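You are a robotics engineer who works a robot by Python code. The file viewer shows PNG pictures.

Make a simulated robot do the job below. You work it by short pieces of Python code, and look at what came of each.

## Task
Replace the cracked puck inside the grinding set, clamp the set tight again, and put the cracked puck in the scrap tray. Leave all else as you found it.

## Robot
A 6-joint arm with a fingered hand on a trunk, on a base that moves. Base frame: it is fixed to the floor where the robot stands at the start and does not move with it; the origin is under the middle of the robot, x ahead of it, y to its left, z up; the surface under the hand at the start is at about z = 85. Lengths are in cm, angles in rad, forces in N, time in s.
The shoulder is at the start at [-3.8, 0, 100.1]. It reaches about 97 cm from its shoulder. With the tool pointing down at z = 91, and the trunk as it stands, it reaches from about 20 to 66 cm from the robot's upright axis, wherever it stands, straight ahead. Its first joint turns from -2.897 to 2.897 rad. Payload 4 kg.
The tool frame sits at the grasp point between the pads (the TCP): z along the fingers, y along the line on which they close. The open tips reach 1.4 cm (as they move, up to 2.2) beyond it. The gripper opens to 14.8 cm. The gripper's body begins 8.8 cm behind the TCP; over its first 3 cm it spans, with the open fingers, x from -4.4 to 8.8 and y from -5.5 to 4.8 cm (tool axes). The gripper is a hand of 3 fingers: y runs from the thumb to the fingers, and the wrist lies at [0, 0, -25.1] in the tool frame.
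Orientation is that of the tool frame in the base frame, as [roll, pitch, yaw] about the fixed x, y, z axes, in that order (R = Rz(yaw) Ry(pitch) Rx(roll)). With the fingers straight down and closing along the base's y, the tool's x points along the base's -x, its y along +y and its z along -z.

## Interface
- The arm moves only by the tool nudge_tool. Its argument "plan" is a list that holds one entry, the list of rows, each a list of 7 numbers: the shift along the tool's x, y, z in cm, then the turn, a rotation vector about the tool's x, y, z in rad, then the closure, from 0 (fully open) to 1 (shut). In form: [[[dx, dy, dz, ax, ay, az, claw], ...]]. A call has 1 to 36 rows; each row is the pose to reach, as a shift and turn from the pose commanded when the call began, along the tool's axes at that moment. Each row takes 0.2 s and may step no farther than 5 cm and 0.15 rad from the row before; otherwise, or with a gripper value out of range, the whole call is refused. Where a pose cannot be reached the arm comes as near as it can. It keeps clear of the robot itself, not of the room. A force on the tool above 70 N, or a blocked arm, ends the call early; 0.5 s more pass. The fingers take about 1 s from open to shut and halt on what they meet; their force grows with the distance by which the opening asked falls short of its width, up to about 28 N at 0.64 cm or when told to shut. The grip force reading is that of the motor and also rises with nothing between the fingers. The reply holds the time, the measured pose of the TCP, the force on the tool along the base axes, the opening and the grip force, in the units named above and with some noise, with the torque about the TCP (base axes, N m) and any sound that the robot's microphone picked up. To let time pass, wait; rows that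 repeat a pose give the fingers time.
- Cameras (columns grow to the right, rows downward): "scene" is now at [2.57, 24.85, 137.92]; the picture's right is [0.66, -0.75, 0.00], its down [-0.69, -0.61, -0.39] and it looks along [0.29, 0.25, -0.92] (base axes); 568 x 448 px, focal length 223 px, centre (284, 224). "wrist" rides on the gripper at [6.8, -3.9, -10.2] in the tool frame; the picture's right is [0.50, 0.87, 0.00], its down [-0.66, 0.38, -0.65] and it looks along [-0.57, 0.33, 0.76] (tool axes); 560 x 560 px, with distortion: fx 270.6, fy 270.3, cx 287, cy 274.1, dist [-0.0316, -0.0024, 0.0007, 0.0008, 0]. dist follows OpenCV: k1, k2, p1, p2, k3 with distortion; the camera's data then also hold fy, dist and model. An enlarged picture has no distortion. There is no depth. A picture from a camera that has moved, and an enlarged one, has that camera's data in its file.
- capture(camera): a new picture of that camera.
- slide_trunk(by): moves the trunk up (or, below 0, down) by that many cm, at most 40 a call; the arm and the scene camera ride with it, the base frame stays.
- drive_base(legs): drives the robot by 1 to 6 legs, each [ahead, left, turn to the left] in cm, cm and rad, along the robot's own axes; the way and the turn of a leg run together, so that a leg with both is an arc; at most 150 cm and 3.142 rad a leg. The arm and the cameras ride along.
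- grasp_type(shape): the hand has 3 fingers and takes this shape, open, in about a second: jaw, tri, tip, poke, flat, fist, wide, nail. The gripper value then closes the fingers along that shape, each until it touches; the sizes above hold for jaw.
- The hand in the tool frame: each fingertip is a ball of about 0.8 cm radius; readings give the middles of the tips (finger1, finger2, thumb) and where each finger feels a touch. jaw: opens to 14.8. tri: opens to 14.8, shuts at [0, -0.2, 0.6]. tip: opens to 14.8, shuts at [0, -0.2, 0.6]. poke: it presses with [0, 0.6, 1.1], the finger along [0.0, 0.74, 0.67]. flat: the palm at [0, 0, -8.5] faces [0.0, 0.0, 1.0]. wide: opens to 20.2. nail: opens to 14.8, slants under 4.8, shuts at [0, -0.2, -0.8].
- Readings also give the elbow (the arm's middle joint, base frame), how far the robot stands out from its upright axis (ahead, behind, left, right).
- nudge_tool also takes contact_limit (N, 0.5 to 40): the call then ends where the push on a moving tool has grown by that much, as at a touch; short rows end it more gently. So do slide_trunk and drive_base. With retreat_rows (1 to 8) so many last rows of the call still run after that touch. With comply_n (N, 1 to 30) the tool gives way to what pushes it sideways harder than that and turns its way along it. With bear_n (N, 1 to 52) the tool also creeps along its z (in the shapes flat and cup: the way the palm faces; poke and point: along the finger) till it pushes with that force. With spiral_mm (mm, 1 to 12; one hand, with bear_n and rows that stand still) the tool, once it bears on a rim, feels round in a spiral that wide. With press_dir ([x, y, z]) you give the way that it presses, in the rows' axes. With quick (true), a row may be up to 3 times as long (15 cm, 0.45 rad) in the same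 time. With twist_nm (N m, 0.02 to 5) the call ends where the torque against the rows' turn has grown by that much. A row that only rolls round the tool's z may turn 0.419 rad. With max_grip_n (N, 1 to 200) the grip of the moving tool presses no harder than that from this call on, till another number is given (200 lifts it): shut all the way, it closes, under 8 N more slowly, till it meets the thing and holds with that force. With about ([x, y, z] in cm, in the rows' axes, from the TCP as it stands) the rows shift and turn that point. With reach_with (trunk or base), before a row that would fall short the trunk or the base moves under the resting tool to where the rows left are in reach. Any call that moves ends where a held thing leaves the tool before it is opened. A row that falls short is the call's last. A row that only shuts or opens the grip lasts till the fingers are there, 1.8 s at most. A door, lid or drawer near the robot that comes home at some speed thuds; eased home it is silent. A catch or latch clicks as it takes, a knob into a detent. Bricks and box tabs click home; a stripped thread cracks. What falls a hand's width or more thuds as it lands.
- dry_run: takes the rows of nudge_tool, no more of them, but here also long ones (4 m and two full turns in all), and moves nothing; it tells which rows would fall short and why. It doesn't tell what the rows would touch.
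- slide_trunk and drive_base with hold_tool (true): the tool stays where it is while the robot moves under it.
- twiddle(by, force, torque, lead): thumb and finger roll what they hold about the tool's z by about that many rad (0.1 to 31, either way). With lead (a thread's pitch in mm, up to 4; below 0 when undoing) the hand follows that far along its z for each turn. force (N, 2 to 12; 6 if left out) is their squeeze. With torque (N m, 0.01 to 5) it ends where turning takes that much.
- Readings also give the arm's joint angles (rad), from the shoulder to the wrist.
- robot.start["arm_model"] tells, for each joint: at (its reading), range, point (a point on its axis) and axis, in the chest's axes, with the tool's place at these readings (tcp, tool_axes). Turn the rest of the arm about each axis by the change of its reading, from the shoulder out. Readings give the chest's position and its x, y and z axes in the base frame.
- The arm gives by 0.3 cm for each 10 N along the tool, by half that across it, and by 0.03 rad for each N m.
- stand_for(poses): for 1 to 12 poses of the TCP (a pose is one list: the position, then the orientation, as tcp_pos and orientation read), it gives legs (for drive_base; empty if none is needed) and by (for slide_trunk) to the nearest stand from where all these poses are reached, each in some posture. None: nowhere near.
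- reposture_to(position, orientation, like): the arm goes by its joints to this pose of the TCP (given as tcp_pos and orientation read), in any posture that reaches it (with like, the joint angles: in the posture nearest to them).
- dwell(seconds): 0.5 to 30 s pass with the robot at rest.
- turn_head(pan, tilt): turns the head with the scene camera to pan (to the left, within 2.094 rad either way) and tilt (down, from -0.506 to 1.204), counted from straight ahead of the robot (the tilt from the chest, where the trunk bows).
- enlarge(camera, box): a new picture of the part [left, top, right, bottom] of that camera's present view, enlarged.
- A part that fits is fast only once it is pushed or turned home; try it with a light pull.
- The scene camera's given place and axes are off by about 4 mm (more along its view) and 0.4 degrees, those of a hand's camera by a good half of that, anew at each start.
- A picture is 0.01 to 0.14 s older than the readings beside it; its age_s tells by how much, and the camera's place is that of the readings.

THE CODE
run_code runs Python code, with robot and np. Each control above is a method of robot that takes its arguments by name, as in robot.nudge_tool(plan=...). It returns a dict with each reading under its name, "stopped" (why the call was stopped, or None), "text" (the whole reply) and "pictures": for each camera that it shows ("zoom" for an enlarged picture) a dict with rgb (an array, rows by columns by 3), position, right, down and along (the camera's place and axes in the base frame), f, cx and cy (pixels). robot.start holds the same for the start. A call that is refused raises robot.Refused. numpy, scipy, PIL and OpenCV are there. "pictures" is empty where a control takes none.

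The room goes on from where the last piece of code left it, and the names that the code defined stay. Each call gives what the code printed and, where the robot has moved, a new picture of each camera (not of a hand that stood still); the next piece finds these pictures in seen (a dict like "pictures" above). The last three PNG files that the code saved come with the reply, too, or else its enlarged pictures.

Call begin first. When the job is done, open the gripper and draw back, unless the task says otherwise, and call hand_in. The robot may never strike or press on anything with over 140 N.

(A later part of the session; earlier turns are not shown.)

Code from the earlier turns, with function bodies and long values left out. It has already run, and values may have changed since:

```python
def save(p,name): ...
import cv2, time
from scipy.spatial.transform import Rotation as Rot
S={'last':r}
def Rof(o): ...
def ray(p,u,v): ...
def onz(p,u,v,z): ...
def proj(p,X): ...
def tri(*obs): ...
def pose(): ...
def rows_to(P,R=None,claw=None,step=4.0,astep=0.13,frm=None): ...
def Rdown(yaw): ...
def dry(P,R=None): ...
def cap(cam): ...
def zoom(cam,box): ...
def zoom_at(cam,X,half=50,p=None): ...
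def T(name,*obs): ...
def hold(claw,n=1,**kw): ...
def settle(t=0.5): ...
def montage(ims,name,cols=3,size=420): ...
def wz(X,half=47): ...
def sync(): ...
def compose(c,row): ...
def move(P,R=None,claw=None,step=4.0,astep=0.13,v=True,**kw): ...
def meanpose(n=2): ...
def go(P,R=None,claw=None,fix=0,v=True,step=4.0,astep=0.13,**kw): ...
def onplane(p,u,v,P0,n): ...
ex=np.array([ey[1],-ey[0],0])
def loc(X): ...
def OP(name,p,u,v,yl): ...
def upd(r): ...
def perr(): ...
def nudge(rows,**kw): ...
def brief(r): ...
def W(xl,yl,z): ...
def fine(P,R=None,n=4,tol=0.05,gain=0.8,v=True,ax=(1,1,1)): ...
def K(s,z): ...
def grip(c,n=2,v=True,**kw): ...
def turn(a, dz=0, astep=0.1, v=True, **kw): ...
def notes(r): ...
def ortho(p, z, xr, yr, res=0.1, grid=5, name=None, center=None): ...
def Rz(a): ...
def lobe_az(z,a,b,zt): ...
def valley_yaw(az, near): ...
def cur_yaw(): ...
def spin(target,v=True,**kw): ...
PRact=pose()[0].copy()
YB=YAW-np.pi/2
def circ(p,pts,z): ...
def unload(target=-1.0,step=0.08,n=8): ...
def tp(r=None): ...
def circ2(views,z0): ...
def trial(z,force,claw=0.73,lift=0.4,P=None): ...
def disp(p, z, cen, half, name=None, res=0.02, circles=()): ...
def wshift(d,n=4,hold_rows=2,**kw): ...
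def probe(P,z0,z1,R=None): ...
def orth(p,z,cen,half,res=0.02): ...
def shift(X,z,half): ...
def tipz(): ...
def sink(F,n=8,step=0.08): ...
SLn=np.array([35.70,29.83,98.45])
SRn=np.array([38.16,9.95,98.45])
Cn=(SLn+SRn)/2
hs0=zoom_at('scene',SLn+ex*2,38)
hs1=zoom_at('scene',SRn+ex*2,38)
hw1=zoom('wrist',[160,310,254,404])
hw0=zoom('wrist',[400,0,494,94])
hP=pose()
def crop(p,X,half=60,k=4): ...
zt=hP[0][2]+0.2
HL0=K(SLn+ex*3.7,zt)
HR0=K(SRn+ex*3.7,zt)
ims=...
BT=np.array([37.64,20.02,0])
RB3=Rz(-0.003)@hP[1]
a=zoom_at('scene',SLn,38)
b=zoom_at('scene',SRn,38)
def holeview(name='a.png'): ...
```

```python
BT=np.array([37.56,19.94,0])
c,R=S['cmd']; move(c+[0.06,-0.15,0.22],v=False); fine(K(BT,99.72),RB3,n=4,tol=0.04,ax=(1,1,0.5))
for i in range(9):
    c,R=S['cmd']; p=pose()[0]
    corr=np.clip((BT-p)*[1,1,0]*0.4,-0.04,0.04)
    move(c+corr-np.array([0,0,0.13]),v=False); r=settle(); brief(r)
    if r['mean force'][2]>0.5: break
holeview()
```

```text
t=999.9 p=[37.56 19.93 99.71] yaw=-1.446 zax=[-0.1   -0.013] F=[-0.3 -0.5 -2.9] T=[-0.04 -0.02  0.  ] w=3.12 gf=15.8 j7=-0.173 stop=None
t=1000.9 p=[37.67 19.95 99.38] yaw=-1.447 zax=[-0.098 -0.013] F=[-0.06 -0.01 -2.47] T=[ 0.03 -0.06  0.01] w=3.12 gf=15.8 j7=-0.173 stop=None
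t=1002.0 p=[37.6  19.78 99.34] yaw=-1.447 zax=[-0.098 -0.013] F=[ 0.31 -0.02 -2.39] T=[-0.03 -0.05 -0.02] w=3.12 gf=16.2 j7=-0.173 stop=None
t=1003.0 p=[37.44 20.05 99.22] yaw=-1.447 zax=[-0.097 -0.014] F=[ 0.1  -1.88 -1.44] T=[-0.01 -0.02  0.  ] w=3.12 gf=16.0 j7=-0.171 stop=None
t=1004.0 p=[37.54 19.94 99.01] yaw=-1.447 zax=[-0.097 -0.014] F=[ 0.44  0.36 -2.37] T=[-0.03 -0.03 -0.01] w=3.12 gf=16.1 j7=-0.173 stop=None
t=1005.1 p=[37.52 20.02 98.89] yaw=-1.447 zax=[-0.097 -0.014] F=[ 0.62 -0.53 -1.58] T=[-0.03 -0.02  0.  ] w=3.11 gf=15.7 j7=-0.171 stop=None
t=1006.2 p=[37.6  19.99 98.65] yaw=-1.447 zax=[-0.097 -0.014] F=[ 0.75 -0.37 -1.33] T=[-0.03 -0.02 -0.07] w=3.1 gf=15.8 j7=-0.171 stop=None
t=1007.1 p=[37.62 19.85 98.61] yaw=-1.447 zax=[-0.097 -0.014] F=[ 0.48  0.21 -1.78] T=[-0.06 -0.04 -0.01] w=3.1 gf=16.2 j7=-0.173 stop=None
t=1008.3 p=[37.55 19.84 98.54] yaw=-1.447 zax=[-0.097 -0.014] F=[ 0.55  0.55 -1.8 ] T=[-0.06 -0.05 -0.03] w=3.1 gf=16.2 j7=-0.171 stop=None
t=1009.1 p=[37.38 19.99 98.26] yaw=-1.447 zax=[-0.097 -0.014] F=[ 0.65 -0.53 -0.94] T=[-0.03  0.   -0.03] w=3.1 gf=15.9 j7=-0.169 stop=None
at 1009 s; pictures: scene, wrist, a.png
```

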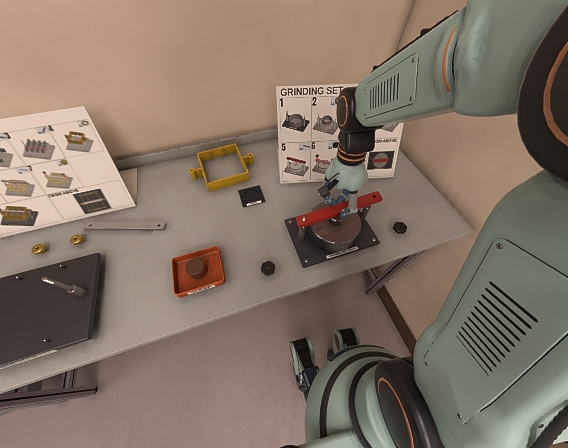

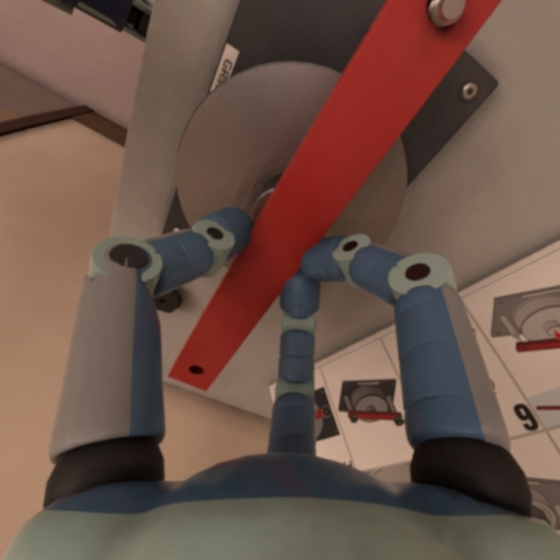

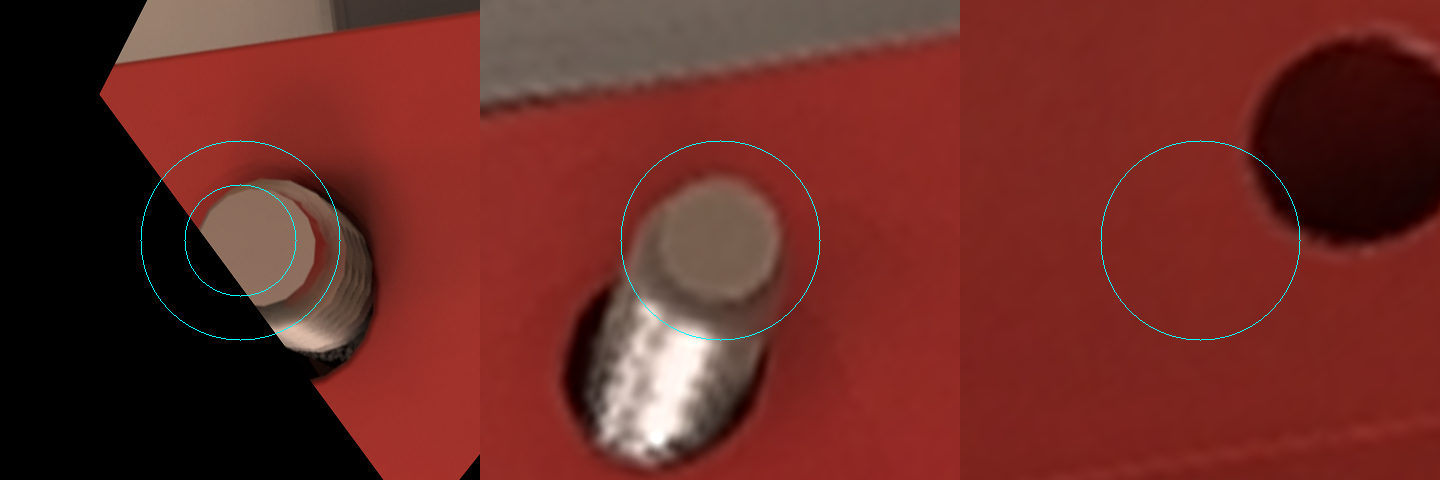

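```python
def darkc(im,thr=None):
    a=im.astype(float); R_=a[...,0]
    m=(R_<(thr or 0.62*np.median(R_))).astype(np.uint8)
    n,l,st,ce=cv2.connectedComponentsWithStats(m)
    best=None
    for i in range(1,n):
        x,y,w,h,ar=st[i]
        if x>0 and y>0 and x+w<m.shape[1] and y+h<m.shape[0] and (best is None or ar>st[best][4]): best=i
    return ce[best],st[best]
def righthole(show=True):
    h=zoom('wrist',[150,320,244,414]); b=zoom_at('scene',SRn,38)
    out=[]
    for z in (99.4,99.85):
        A=disp(h,z+0.2,SRn,1.5,res=0.01); offR=np.array([0.08,0.36,0]); B=disp(b,z,SRn+offR,1.5,res=0.01)
        try: print(z,'wrist',(150-darkc(A)[0][::-1])*0.01,darkc(A)[1][2:4],'head',(150-darkc(B)[0][::-1])*0.01)
        except Exception as e: print(e)
    if show: montage([h,crop(b,SRn)[0],A,B],'a.png',4,400)
righthole()
s=zoom_at('scene',K(Cn,97),40); save(s,'b.png')
```

```text
99.4 wrist [-0.364 -0.202] [114  97] head [-0.188 -0.156]
99.85 wrist [-0.562  0.595] [109  93] head [-0.509  0.148]
at 1009 s; pictures: a.png, b.png
```

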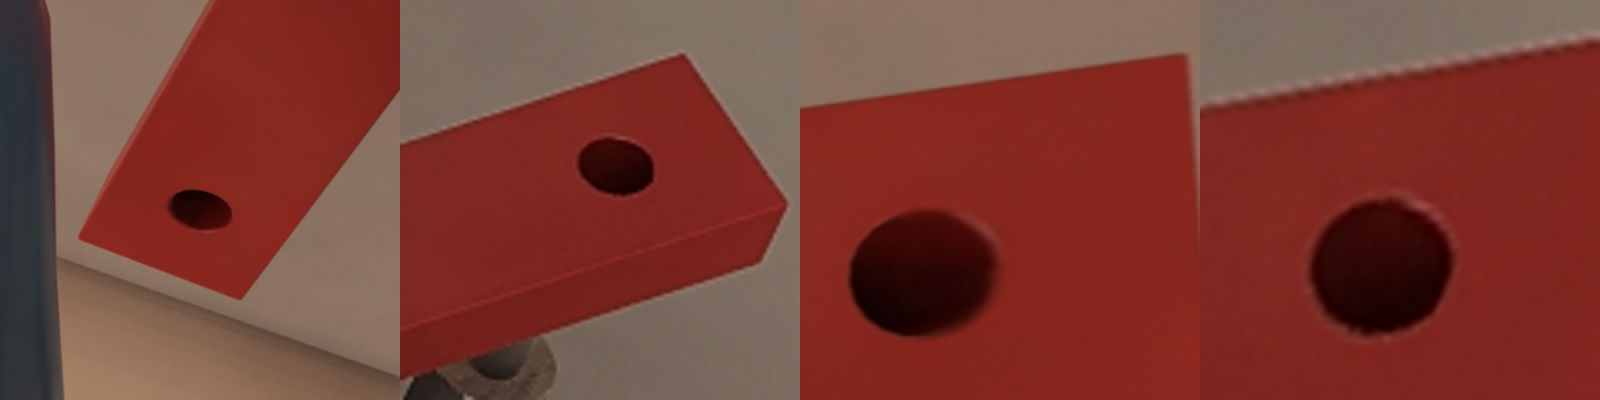

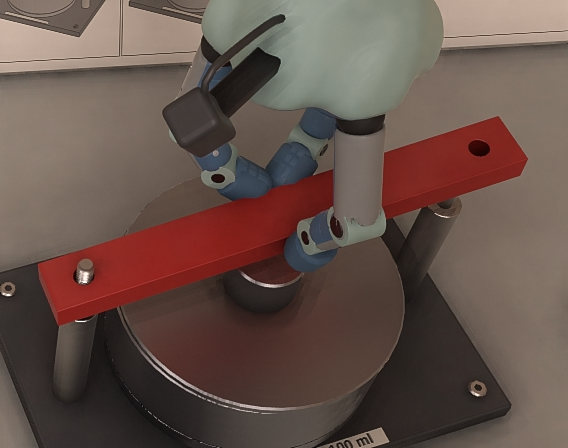

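```python
def swing(a,dz=0):
    c,R=S['cmd']; piv=K(SLn,c[2]); 
    r=move(piv+Rz(a)@(c-piv)+[0,0,dz],Rz(a)@R,step=0.06,v=False); r=settle(); brief(r)
swing(0.016,0.05); righthole(False)
s=zoom_at('scene',K(Cn,97),40); save(s,'b.png')
```

```text
t=1010.4 p=[37.68 19.98 98.28] yaw=-1.434 zax=[-0.098 -0.011] F=[-0.17  0.   -2.98] T=[0.   0.03 0.  ] w=3.07 gf=16.0 j7=-0.185 stop=None
99.4 wrist [ 0.063 -0.022] [111  96] head [ 0.128 -0.021]
99.85 wrist [-0.147  0.761] [106  92] head [-0.197  0.282]
at 1010 s; pictures: scene, wrist, b.png
```

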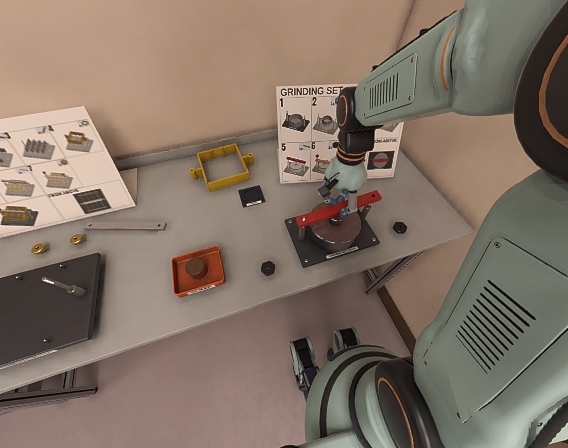

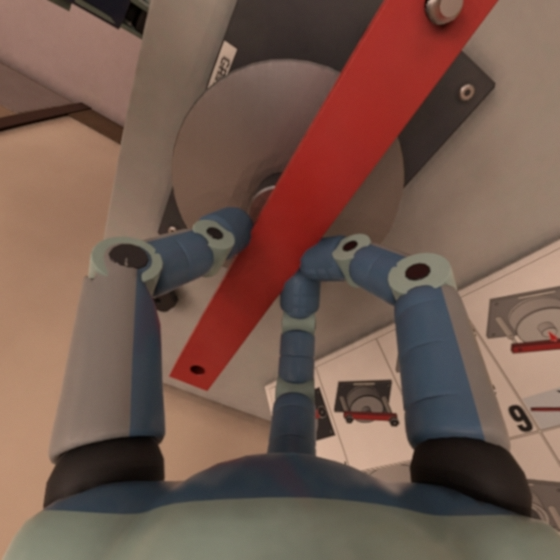

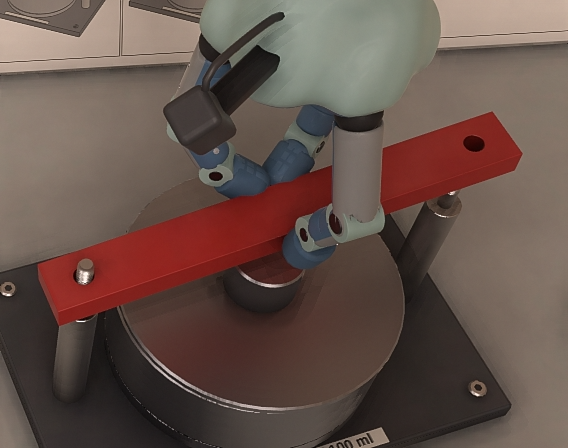

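```python
def pitch(a):
    c,R=S['cmd']; piv=K(SLn,96.8); Q=Rot.from_rotvec(ex*a).as_matrix()
    r=move(piv+Q@(c-piv),Q@R,step=0.1,v=False); r=settle(); brief(r); return r
tot=0
for i in range(4):
    r=pitch(0.015); tot+=0.015
    if r['mean force'][2]>-0.5: break
print(tot)
s=zoom_at('scene',K(Cn,97),40); save(s,'b.png')
```

```text
t=1011.6 p=[37.74 19.94 98.34] yaw=-1.432 zax=[-0.105 -0.   ] F=[ 0.1   0.46 -2.18] T=[ 0.02 -0.05 -0.01] w=3.07 gf=16.2 j7=-0.202 stop=None
t=1012.7 p=[37.62 19.88 98.11] yaw=-1.432 zax=[-0.1    0.013] F=[-0.03  0.09 -2.66] T=[ 0.02 -0.02  0.02] w=3.07 gf=16.0 j7=-0.222 stop=None
t=1013.8 p=[37.68 19.92 98.06] yaw=-1.430 zax=[-0.103  0.032] F=[-0.04  0.13 -2.04] T=[ 0.01 -0.02  0.02] w=3.07 gf=15.8 j7=-0.248 stop=None
t=1015.1 p=[37.68 19.84 97.84] yaw=-1.429 zax=[-0.105  0.047] F=[ 0.03 -0.02 -2.64] T=[-0.01 -0.02  0.04] w=3.07 gf=16.5 j7=-0.271 stop=None
0.06
at 1015 s; pictures: scene, wrist, b.png
```

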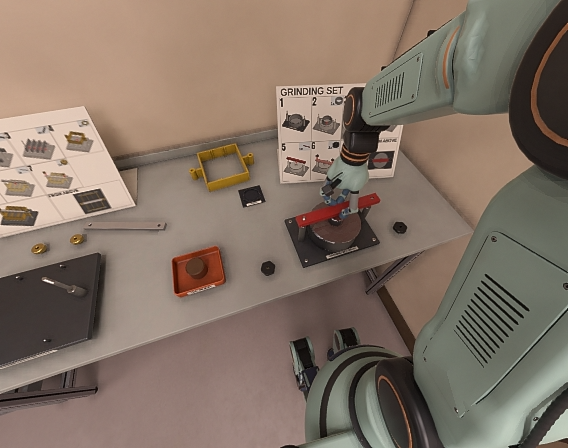

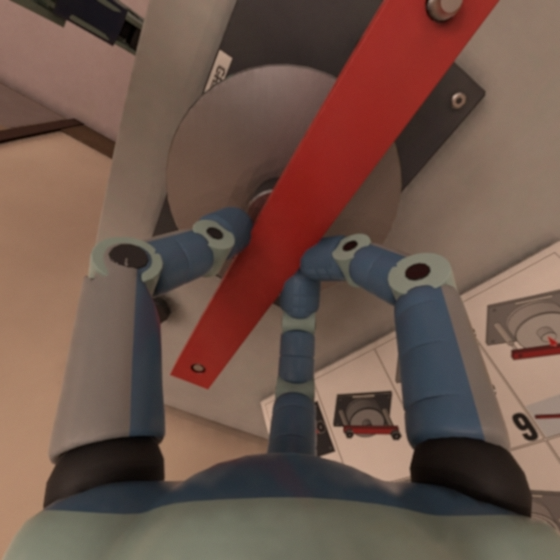

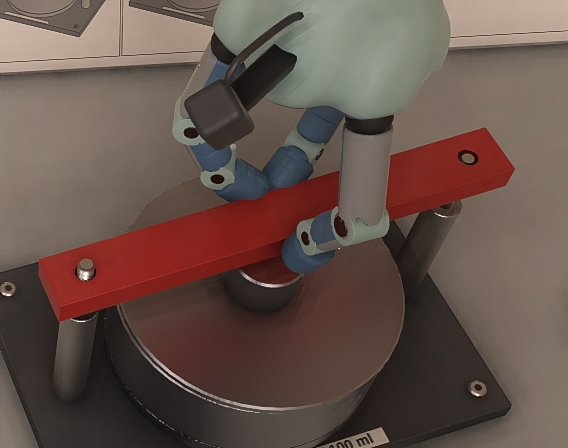

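```python
for i in range(2): pitch(0.015)
for i in range(16):
    c,R=S['cmd']; F=np.array(S['last']['mean force'])
    move(c+np.clip(F*[1,1,0]*0.02,-0.05,0.05)-np.array([0,0,0.17]),v=False); r=settle(); brief(r)
    if r['mean force'][2]>1.0: break
tipz()
s=zoom_at('scene',K(Cn,96),40); save(s,'b.png')
```

```text
t=1016.2 p=[37.65 19.98 97.74] yaw=-1.426 zax=[-0.112  0.059] F=[ 0.17  0.22 -2.69] T=[ 0.02 -0.02  0.  ] w=3.07 gf=15.8 j7=-0.283 stop=None
t=1017.9 p=[37.67 19.91 97.47] yaw=-1.425 zax=[-0.107  0.071] F=[ 2.3  -0.23 -3.13] T=[-0.01 -0.01 -0.03] w=3.07 gf=16.1 j7=-0.304 stop=None
t=1018.9 p=[37.68 19.99 97.36] yaw=-1.424 zax=[-0.107  0.07 ] F=[ 2.93  0.57 -1.5 ] T=[-0.01 -0.03  0.02] w=3.07 gf=16.5 j7=-0.305 stop=None
t=1019.9 p=[37.75 19.84 97.13] yaw=-1.424 zax=[-0.107  0.07 ] F=[ 1.94  0.16 -2.06] T=[ 0.   -0.04 -0.01] w=3.07 gf=16.0 j7=-0.307 stop=None
t=1021.1 p=[37.64 20.04 96.98] yaw=-1.427 zax=[-0.109  0.071] F=[-0.04 -0.39 -3.03] T=[-0.01  0.01 -0.04] w=3.04 gf=15.8 j7=-0.305 stop=None
t=1022.1 p=[37.65 19.99 97.05] yaw=-1.425 zax=[-0.109  0.073] F=[ 0.2  -0.02 -2.1 ] T=[ 0.04 -0.02 -0.04] w=3.03 gf=15.6 j7=-0.305 stop=None
t=1023.2 p=[37.76 19.86 96.68] yaw=-1.425 zax=[-0.109  0.071] F=[ 0.2   0.31 -2.38] T=[-0.01 -0.03  0.  ] w=3.03 gf=15.9 j7=-0.307 stop=None
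t=1024.2 p=[37.56 19.9  96.54] yaw=-1.425 zax=[-0.109  0.071] F=[-0.08  0.18 -2.57] T=[-0.03 -0.03 -0.04] w=3.03 gf=16.3 j7=-0.307 stop=None
t=1025.1 p=[37.83 19.76 96.53] yaw=-1.425 zax=[-0.109  0.071] F=[ 0.31 -0.07 -2.39] T=[ 0.02 -0.05 -0.03] w=3.03 gf=16.5 j7=-0.305 stop=None
t=1026.1 p=[37.89 19.8  96.18] yaw=-1.425 zax=[-0.109  0.071] F=[-0.33 -0.25 -2.6 ] T=[ 0.02 -0.03 -0.03] w=3.03 gf=15.8 j7=-0.307 stop=None
t=1027.1 p=[37.69 19.87 96.08] yaw=-1.425 zax=[-0.108  0.07 ] F=[-0.53  0.3  -2.38] T=[ 0.01 -0.03 -0.03] w=3.03 gf=15.7 j7=-0.311 stop=None
t=1028.2 p=[37.76 19.83 95.88] yaw=-1.424 zax=[-0.106  0.071] F=[ 0.79 -0.08 -0.85] T=[-0.03 -0.04 -0.03] w=3.04 gf=16.5 j7=-0.311 stop=None
t=1029.2 p=[37.75 19.84 95.86] yaw=-1.424 zax=[-0.106  0.071] F=[ 2.04 -0.31  2.85] T=[-0.02 -0.03 -0.06] w=3.04 gf=16.5 j7=-0.311 stop=None
   ball z [np.float64(95.73), np.float64(95.62), np.float64(95.57)] tips [[0.6, 1.23, 0.06], [-0.73, 1.22, 0.06], [0.04, -2.73, 0.56]] touch z [np.float64(95.2), np.float64(95.2), np.float64(95.54)]
at 1029 s; pictures: scene, wrist, b.png
```

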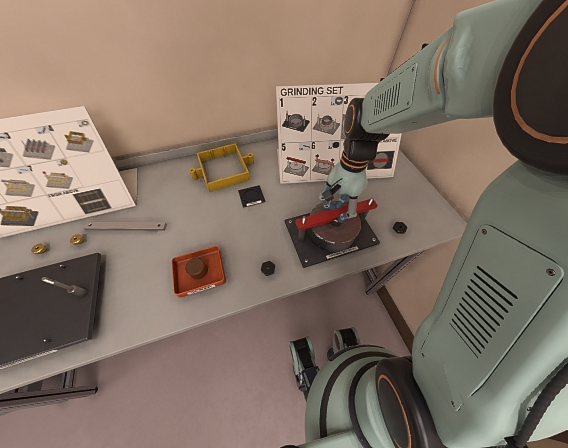

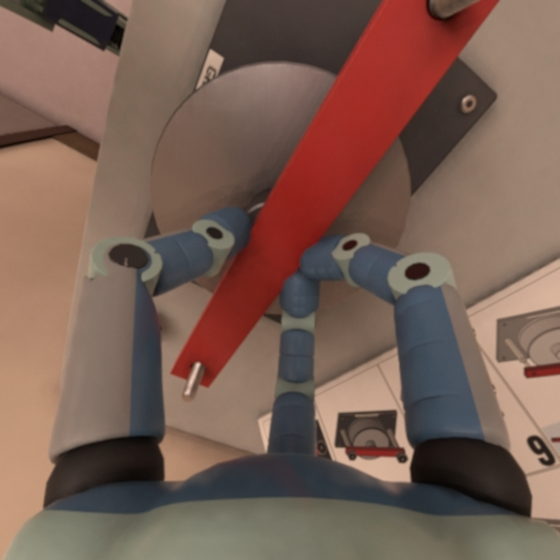

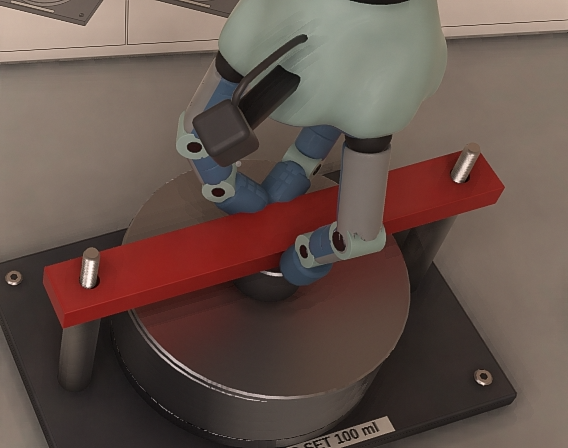

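```python
c,R=S['cmd']; move(c+[0.03,0,0.1],v=False)
grip(0.78,3,max_grip_n=8,v=False); grip(0.62,3)
c,R=S['cmd']; go(c+[0,0,3],step=0.8); go(W(0.7,0,103),Rdown(YB))
S['cmd']=meanpose(1)
sb=zoom_at('scene',K(Cn,96),40); save(sb,'b.png')
upd(robot.grasp_type(shape='tip')); S['claw']=0.0
KR=K(PRact,0)
go(K(KR,103),Rdown(-1.0),claw=0.55); S['cmd']=meanpose(1)
go(K(KR,92.5),Rdown(-2.9)); kr0=wz(K(KR,87.3),55)
go(K(KR,92.5),Rdown(0.2)); kr1=wz(K(KR,87.3),55)
montage([disp(k,87.45,KR,3,res=0.01,circles=[(KR[0],KR[1],0.45),(KR[0],KR[1],1.9)]) for k in (kr0,kr1)],'a.png',2,600)
```

```text
t=1032.2 p=[37.77 19.84 95.87] yaw=-1.424 zax=[-0.107  0.071] F=[ 0.13 -0.18  0.02] T=[-0.02  0.01  0.01] w=5.66 gf=0.1 j7=-0.311 stop=None
   tips [[3.11, 1.83, 0.57], [-3.1, 1.76, 0.55], [-0.05, -3.6, 0.61]]
t=1034.0 p=[37.81 19.91 98.75] yaw=-1.424 zax=[-0.107  0.071] F=[ 0.37 -0.23  0.11] T=[-0.03  0.02  0.02] w=5.65 gf=0.1 j7=-0.304 stop=None
t=1035.4 p=[ 37.21  19.99 103.27] yaw=-1.446 zax=[-0.002  0.002] F=[ 0.21 -0.14 -0.02] T=[0.02 0.   0.01] w=5.65 gf=0.1 j7=-0.202 stop=None
t=1039.0 p=[ 34.25  -1.61 102.66] yaw=-0.999 zax=[-0.001 -0.004] F=[-0.04 -0.3  -0.33] T=[0.02 0.02 0.02] w=6.5 gf=0.0 j7=-1.241 stop=None
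t=1043.4 p=[33.44 -1.6  92.51] yaw=-2.901 zax=[-0.003  0.002] F=[-0.07 -0.16  0.05] T=[-0.01  0.    0.01] w=6.54 gf=0.0 j7=0.625 stop=None
t=1049.1 p=[33.47 -1.53 92.5 ] yaw=0.202 zax=[0.002 0.001] F=[0.09 0.38 0.17] T=[-0.01  0.    0.01] w=6.54 gf=0.1 j7=-2.477 stop=None
at 1049 s; pictures: scene, wrist, b.png, a.png
```

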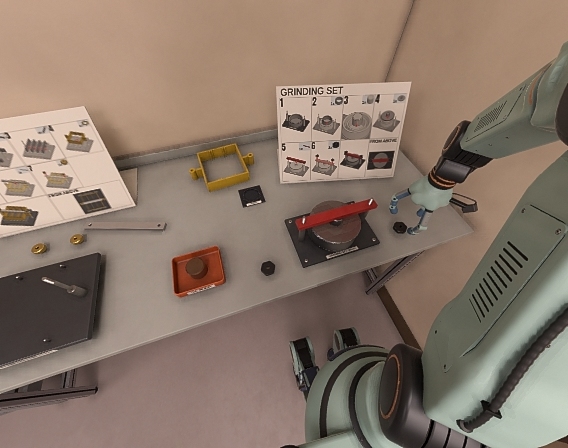

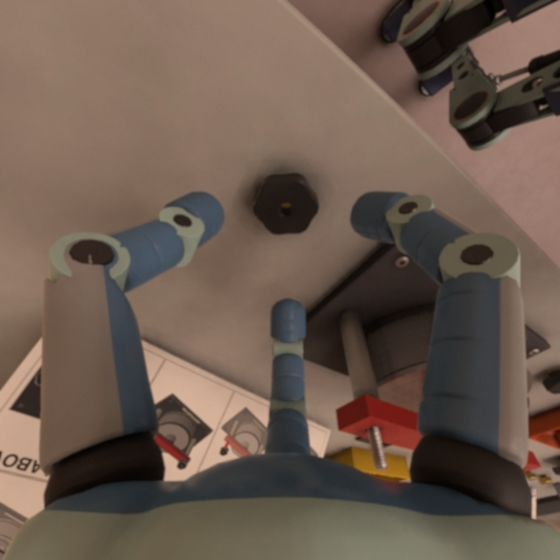

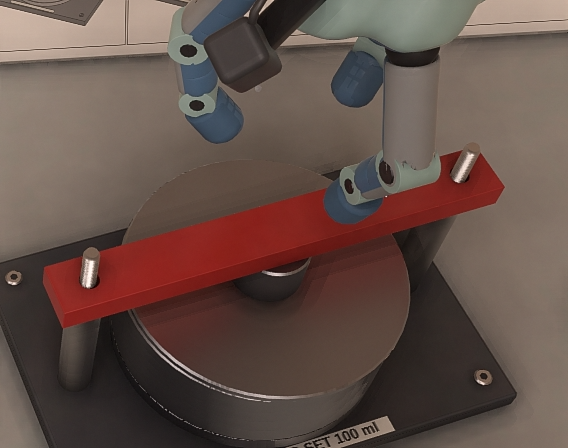

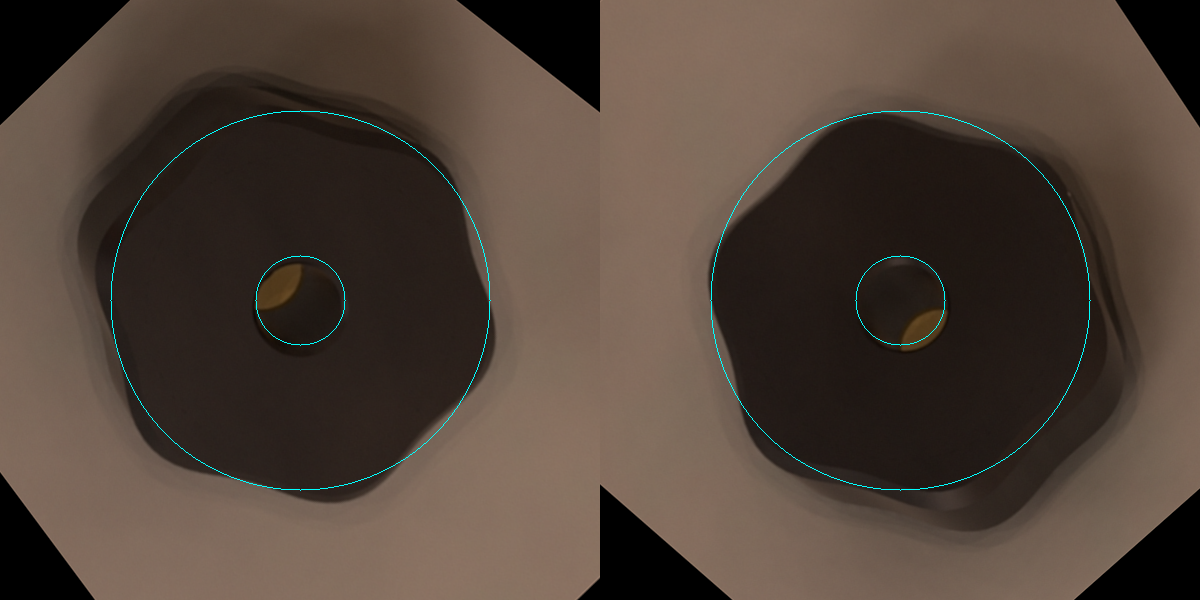

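```python
KR=np.array([33.68,-1.59,0]); yk=0.262
go(K(KR,88.5),Rdown(yk),claw=0.6,step=1.0,contact_limit=4); fine(K(KR,87.2),Rdown(yk),n=5)
grip(0.70,2,v=False); grip(1.0,5,max_grip_n=10,v=False); r=settle(); brief(r); tp(); print(r['fingertips']); kG=pose()
kz0=zoom('wrist',[240,210,334,304])
c,R=S['cmd']; go(c+[0,0,1.5],step=0.4); go(K(KR,103),step=2); 
go(K(SRn,103),step=1.5); go(K(SRn,101.6),step=0.5); fine(K(SRn,101.4),kG[1],n=4)
kz1=zoom('wrist',[240,210,334,304]); kz2=zoom('wrist',[227,160,347,280]); s=zoom_at('scene',SRn,38)
montage([kz0,kz1,kz2,crop(s,SRn+[0,0,1],80,3)[0]],'a.png',2,560)
```

```text
t=1052.0 p=[33.5  -1.7  88.55] yaw=0.262 zax=[0.004 0.003] F=[ 0.03  0.1  -0.12] T=[-0.04  0.01 -0.02] w=6.01 gf=0.1 j7=-2.559 stop=None
t=1054.7 p=[33.59 -1.51 87.3 ] yaw=0.263 zax=[0.003 0.005] F=[-0.6  0.7 -0.3] T=[ 0.02 -0.01  0.  ] w=6.03 gf=0.0 j7=-2.559 stop=None
t=1058.3 p=[33.59 -1.51 87.27] yaw=0.263 zax=[0.003 0.005] F=[-0.11  0.32  0.09] T=[-0.01 -0.03 -0.03] w=3.68 gf=9.6 j7=-2.559 stop=None
   tips r,z: (2.57,0.59) (2.74,0.48) (2.48,0.60)  touch r,z: (1.97,0.58) (2.11,0.48) (2.00,0.63)
[[2.23, 1.27, 0.59], [-2.33, 1.45, 0.48], [0.01, -2.48, 0.6]]
t=1060.0 p=[33.71 -1.53 88.75] yaw=0.263 zax=[0.003 0.005] F=[ 0.32 -0.08 -0.32] T=[ 0.03 -0.01 -0.03] w=3.58 gf=10.1 j7=-2.553 stop=None
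t=1062.5 p=[ 33.2   -1.53 103.39] yaw=0.263 zax=[0.003 0.005] F=[-0.12 -0.05 -0.83] T=[ 0.03 -0.02  0.02] w=3.59 gf=10.4 j7=-2.522 stop=None
t=1065.3 p=[ 37.76   9.93 103.09] yaw=0.263 zax=[0.003 0.005] F=[-0.14 -0.07 -0.09] T=[ 0.    0.03 -0.02] w=3.59 gf=9.9 j7=-2.192 stop=None
t=1066.9 p=[ 37.79  10.03 101.56] yaw=0.263 zax=[0.003 0.005] F=[ 0.15 -0.04 -0.23] T=[0.   0.   0.01] w=3.65 gf=10.0 j7=-2.19 stop=None
t=1068.0 p=[ 38.11   9.99 101.39] yaw=0.263 zax=[0.003 0.005] F=[-0.2 -0.6  0.4] T=[-0.05 -0.02 -0.01] w=3.69 gf=10.2 j7=-2.189 stop=None
at 1068 s; pictures: scene, wrist, a.png
```

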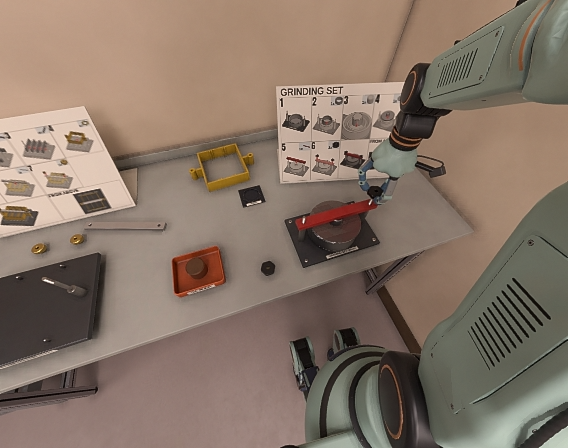

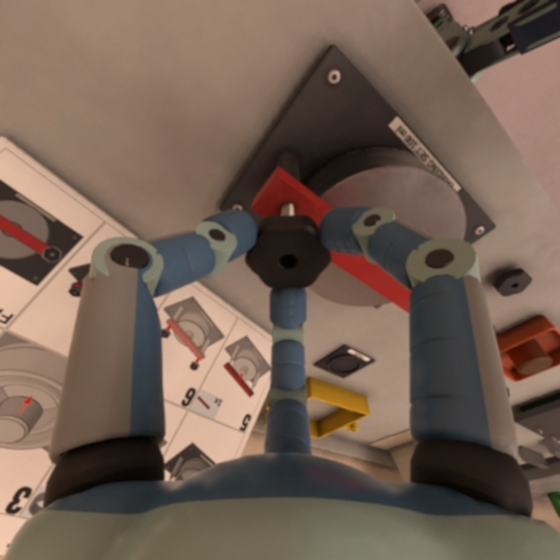

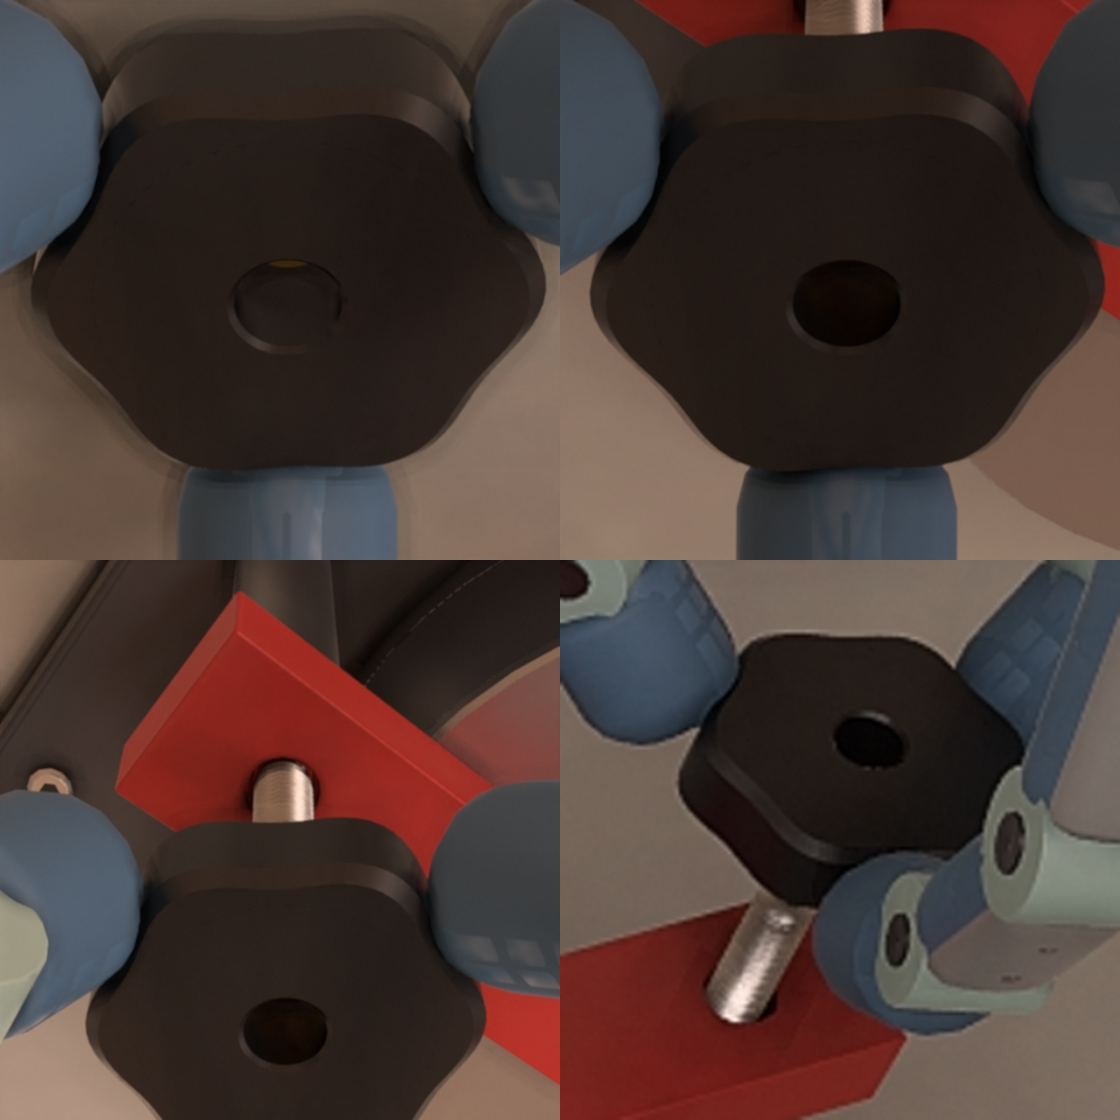

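```python
def knobview(Sx,off,name='a.png'):
    zt=pose()[0][2]+0.0
    h=zoom('wrist',[240,210,334,304]); s=zoom_at('scene',Sx,38)
    A=disp(h,zt+0.15,Sx,1.2,res=0.005,circles=[(Sx[0],Sx[1],0.44)]); B=disp(s,zt-0.05,Sx+off,1.2,res=0.005,circles=[(*(Sx+off)[:2],0.44)])
    D=disp(s,96.08,Sx+off,1.2,res=0.005,circles=[(*(Sx+off)[:2],0.5)])
    ims=[np.clip(A.astype(float)*3,0,255),np.clip(B.astype(float)*3,0,255),D]
    montage(ims,name,3,480)
offR=np.array([0.08,0.36,0]); offL=np.array([0.10,0.54,0])
knobview(SRn,offR)
```

```text
at 1068 s; pictures: a.png
```

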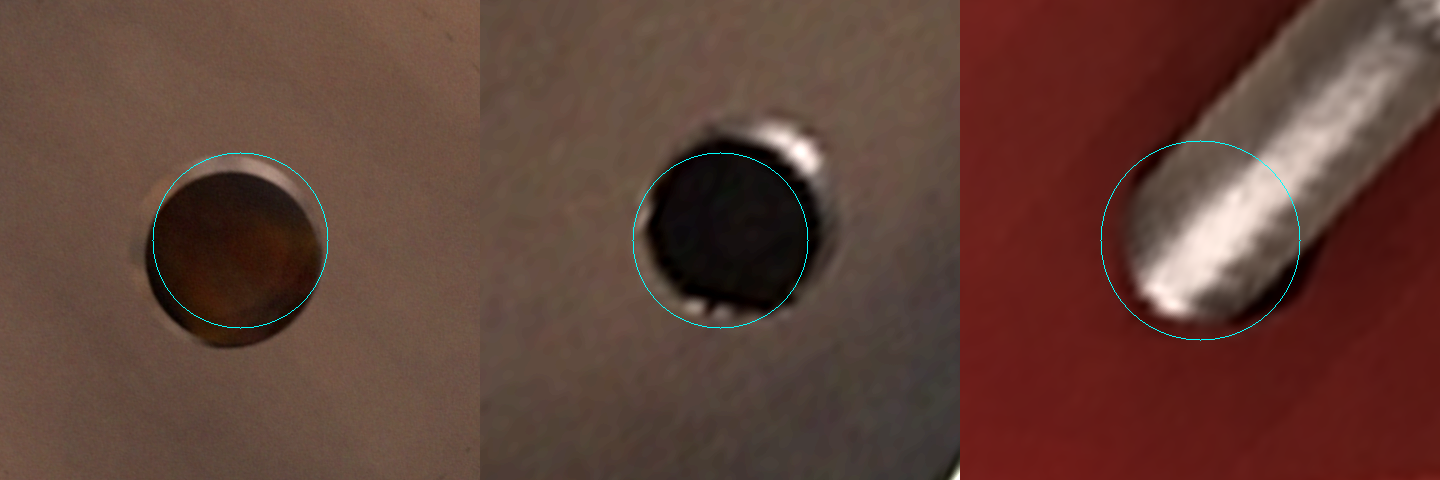

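```python
def lower_on(tgt,n=26,dz=0.14,Fmax=1.5,zmin=98.3):
    for i in range(n):
        c,R=S['cmd']; p=pose()[0]; F=np.array(S['last'].get('mean force',[0,0,0]))
        if np.hypot(F[0],F[1])>0.9: corr=np.clip(F*[1,1,0]*0.025,-0.05,0.05)
        else: corr=np.clip((tgt-p)*[1,1,0]*0.4,-0.04,0.04)
        move(c+corr-np.array([0,0,dz]),v=False); r=settle(); brief(r)
        if r['mean force'][2]>Fmax or r['tcp_pos'][2]<zmin: break
KT=np.array([38.17,9.96,0])
lower_on(KT)
kz1=zoom('wrist',[240,210,334,304]); s=zoom_at('scene',SRn,38)
montage([kz1,crop(s,SRn,80,3)[0]],'a.png',2,560)
```

```text
t=1069.0 p=[ 38.17   9.93 101.19] yaw=0.263 zax=[0.003 0.005] F=[ 0.19 -0.18 -0.87] T=[ 0.    0.03 -0.03] w=3.69 gf=10.3 j7=-2.189 stop=None
t=1070.0 p=[ 38.13   9.84 101.19] yaw=0.263 zax=[0.003 0.005] F=[ 0.04 -0.06 -0.31] T=[ 0.   -0.03  0.  ] w=3.71 gf=6.4 j7=-2.192 stop=None
t=1070.9 p=[ 38.13   9.84 101.19] yaw=0.263 zax=[0.003 0.005] F=[-0.15 -0.12 -1.27] T=[0.01 0.01 0.01] w=3.64 gf=7.0 j7=-2.192 stop=None
t=1072.1 p=[ 38.08   9.98 100.97] yaw=0.263 zax=[0.003 0.005] F=[-0.08 -0.09 -0.53] T=[ 0.   -0.01  0.01] w=3.64 gf=6.8 j7=-2.19 stop=None
t=1072.9 p=[ 38.14   9.83 100.91] yaw=0.263 zax=[0.003 0.005] F=[-0.24  0.24 -0.36] T=[ 0.03  0.04 -0.02] w=3.64 gf=7.3 j7=-2.19 stop=None
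t=1073.9 p=[ 38.1   10.03 100.67] yaw=0.263 zax=[0.003 0.005] F=[ 0.31  0.11 -0.51] T=[0.02 0.01 0.01] w=3.66 gf=7.1 j7=-2.19 stop=None
t=1074.8 p=[ 38.14   9.78 100.67] yaw=0.263 zax=[0.003 0.005] F=[ 0.32 -0.26 -0.74] T=[ 0.    0.02 -0.01] w=3.66 gf=7.3 j7=-2.19 stop=None
t=1075.9 p=[ 38.29  10.08 100.56] yaw=0.263 zax=[0.003 0.005] F=[-0.15  0.06 -0.18] T=[ 0.03  0.01 -0.01] w=3.66 gf=7.0 j7=-2.187 stop=None
t=1076.9 p=[ 38.32  10.06 100.25] yaw=0.263 zax=[0.003 0.005] F=[-0.17  0.03 -0.32] T=[-0.01  0.02 -0.02] w=3.66 gf=7.4 j7=-2.187 stop=None
t=1077.9 p=[ 38.29   9.96 100.22] yaw=0.263 zax=[0.003 0.005] F=[ 0.09 -0.41 -0.14] T=[-0.01  0.    0.02] w=3.66 gf=7.1 j7=-2.187 stop=None
t=1078.9 p=[ 38.06  10.04 100.06] yaw=0.263 zax=[0.003 0.005] F=[ 1.09 -0.61 -0.29] T=[-0.01 -0.04  0.03] w=3.65 gf=7.1 j7=-2.19 stop=None
t=1079.9 p=[ 38.14  10.01 100.04] yaw=0.263 zax=[0.003 0.005] F=[ 0.42 -1.17 -0.03] T=[-0.04 -0.02  0.01] w=3.69 gf=6.7 j7=-2.187 stop=None
t=1080.9 p=[38.01  9.9  99.85] yaw=0.263 zax=[0.003 0.005] F=[-0.01  0.19 -0.23] T=[0.   0.   0.03] w=3.69 gf=7.1 j7=-2.192 stop=None
t=1082.0 p=[38.18  9.8  99.7 ] yaw=0.263 zax=[0.003 0.005] F=[-0.18  0.22 -0.53] T=[0.02 0.02 0.  ] w=3.69 gf=7.2 j7=-2.192 stop=None
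t=1082.9 p=[38.16  9.82 99.55] yaw=0.263 zax=[0.003 0.005] F=[-0.07 -0.2  -0.52] T=[-0.02  0.   -0.01] w=3.69 gf=7.6 j7=-2.192 stop=None
t=1084.1 p=[38.19  9.96 99.25] yaw=0.263 zax=[0.002 0.004] F=[-0.53  0.15 -0.45] T=[0.   0.01 0.02] w=3.65 gf=7.6 j7=-2.189 stop=None
t=1085.0 p=[38.24  9.91 99.19] yaw=0.263 zax=[0.003 0.005] F=[-0.26 -0.35 -0.3 ] T=[ 0.01  0.01 -0.02] w=3.65 gf=6.9 j7=-2.19 stop=None
t=1085.9 p=[38.11 10.06 99.1 ] yaw=0.263 zax=[0.003 0.005] F=[ 0.55 -0.28 -0.62] T=[-0.03 -0.03  0.04] w=3.65 gf=7.3 j7=-2.19 stop=None
t=1087.0 p=[38.13  9.96 98.9 ] yaw=0.263 zax=[0.003 0.005] F=[ 0.15  0.01 -0.06] T=[-0.04  0.    0.01] w=3.66 gf=6.6 j7=-2.192 stop=None
t=1088.0 p=[38.17  9.96 98.82] yaw=0.263 zax=[0.003 0.005] F=[ 0.51 -0.08 -0.5 ] T=[ 0.03 -0.01  0.04] w=3.66 gf=6.9 j7=-2.192 stop=None
t=1089.2 p=[38.2  10.02 98.63] yaw=0.263 zax=[0.001 0.006] F=[0.43 1.18 0.12] T=[0.03 0.03 0.01] w=3.66 gf=6.4 j7=-2.194 stop=None
t=1090.3 p=[38.11  9.99 98.63] yaw=0.263 zax=[0.003 0.005] F=[ 1.65 -0.15  2.64] T=[ 0.02 -0.02  0.01] w=3.66 gf=10.0 j7=-2.194 stop=None
at 1090 s; pictures: scene, wrist, a.png
```

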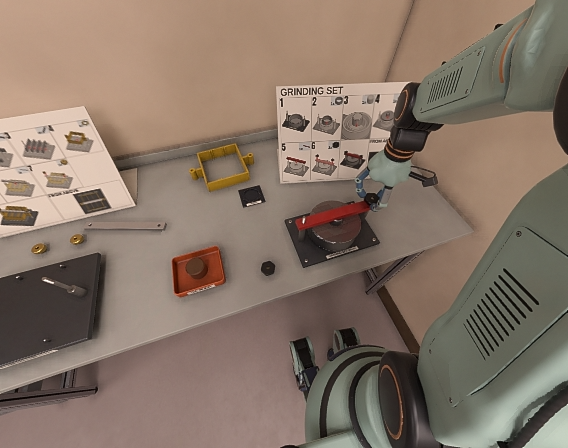

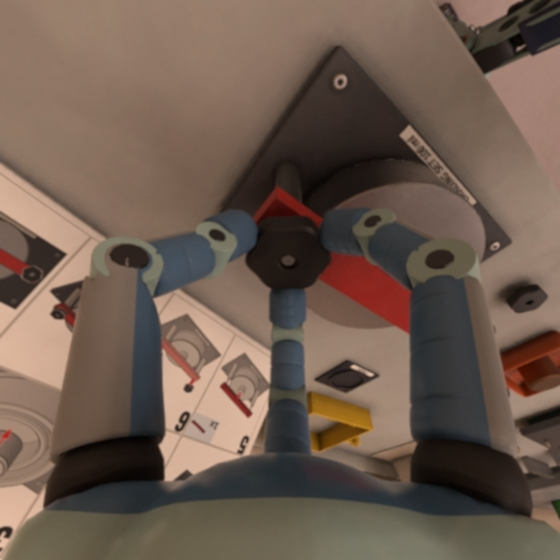

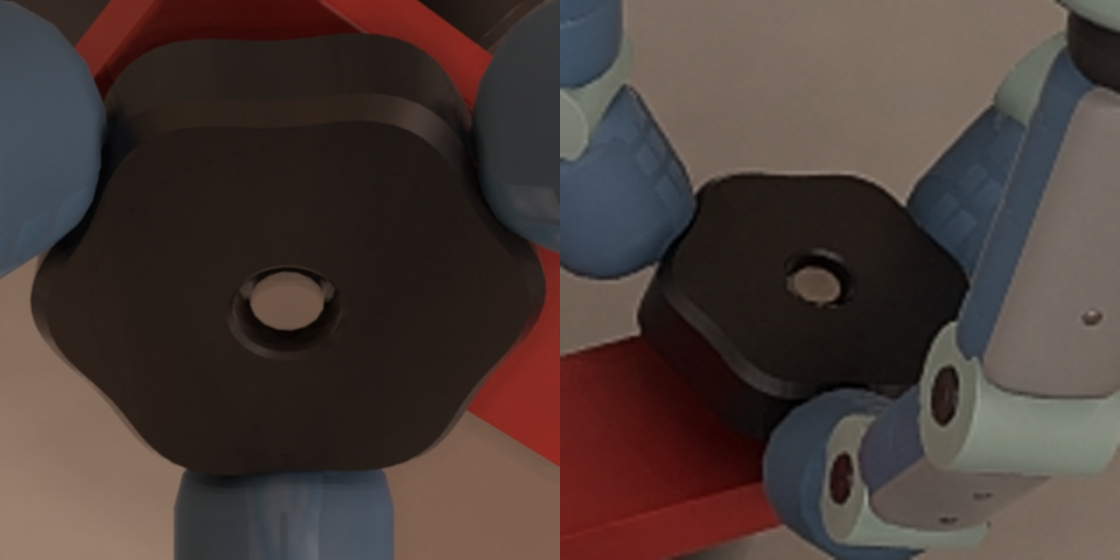

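```python
tot=0
for i in range(4):
    r=turn(-1.2,dz=-0.024,astep=0.12,twist_nm=0.25,v=False); st=r['stopped']; r=settle(); brief(r); tot+=1.2
    if st: break
kz1=zoom('wrist',[240,210,334,304])
c,R=S['cmd']; p0=pose()[0]
r=move(c+[0,0,0.35],step=0.06,contact_limit=3.5); r=settle(); brief(r)
kz2=zoom('wrist',[240,210,334,304]); montage([kz1,kz2],'a.png',2,560)
```

```text
t=1093.3 p=[38.27  9.97 98.62] yaw=-0.942 zax=[-0.002  0.001] F=[-2.42  0.71  3.1 ] T=[0.02 0.04 0.04] w=3.67 gf=9.7 j7=-0.979 stop=None
t=1096.2 p=[38.15 10.09 98.54] yaw=-2.137 zax=[-0.004  0.002] F=[-0.41  1.17 -0.43] T=[-0.03  0.02  0.02] w=3.71 gf=7.2 j7=0.215 stop=None
t=1099.1 p=[38.36 10.06 98.47] yaw=2.942 zax=[-0.004 -0.004] F=[-0.5   1.29  2.82] T=[ 0.03 -0.01  0.02] w=3.61 gf=9.8 j7=1.426 stop=None
t=1101.9 p=[38.19  9.91 98.47] yaw=1.748 zax=[-0.005 -0.005] F=[-0.17  0.19  0.03] T=[0.02 0.01 0.01] w=3.7 gf=9.2 j7=2.618 stop=None
   NOTE: stopped in row 5: the force on the tool changed by as much as was asked; the commanded pose now lies on the row's line, as far along as the tool got
t=1103.4 p=[38.27 10.07 98.49] yaw=1.748 zax=[-0.005 -0.005] F=[-0.7  0.  -0.7] T=[0.04 0.01 0.02] w=3.61 gf=9.3 j7=2.62 stop=stopped in row 5: the force on the tool changed by as much as was asked; the commanded pose now lies on the row's line, as far along as the tool got
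t=1103.9 p=[38.25 10.07 98.48] yaw=1.748 zax=[-0.005 -0.005] F=[-1.4  -0.49 -1.79] T=[0.01 0.03 0.01] w=3.78 gf=8.5 j7=2.62 stop=None
at 1104 s; pictures: scene, wrist, a.png
```

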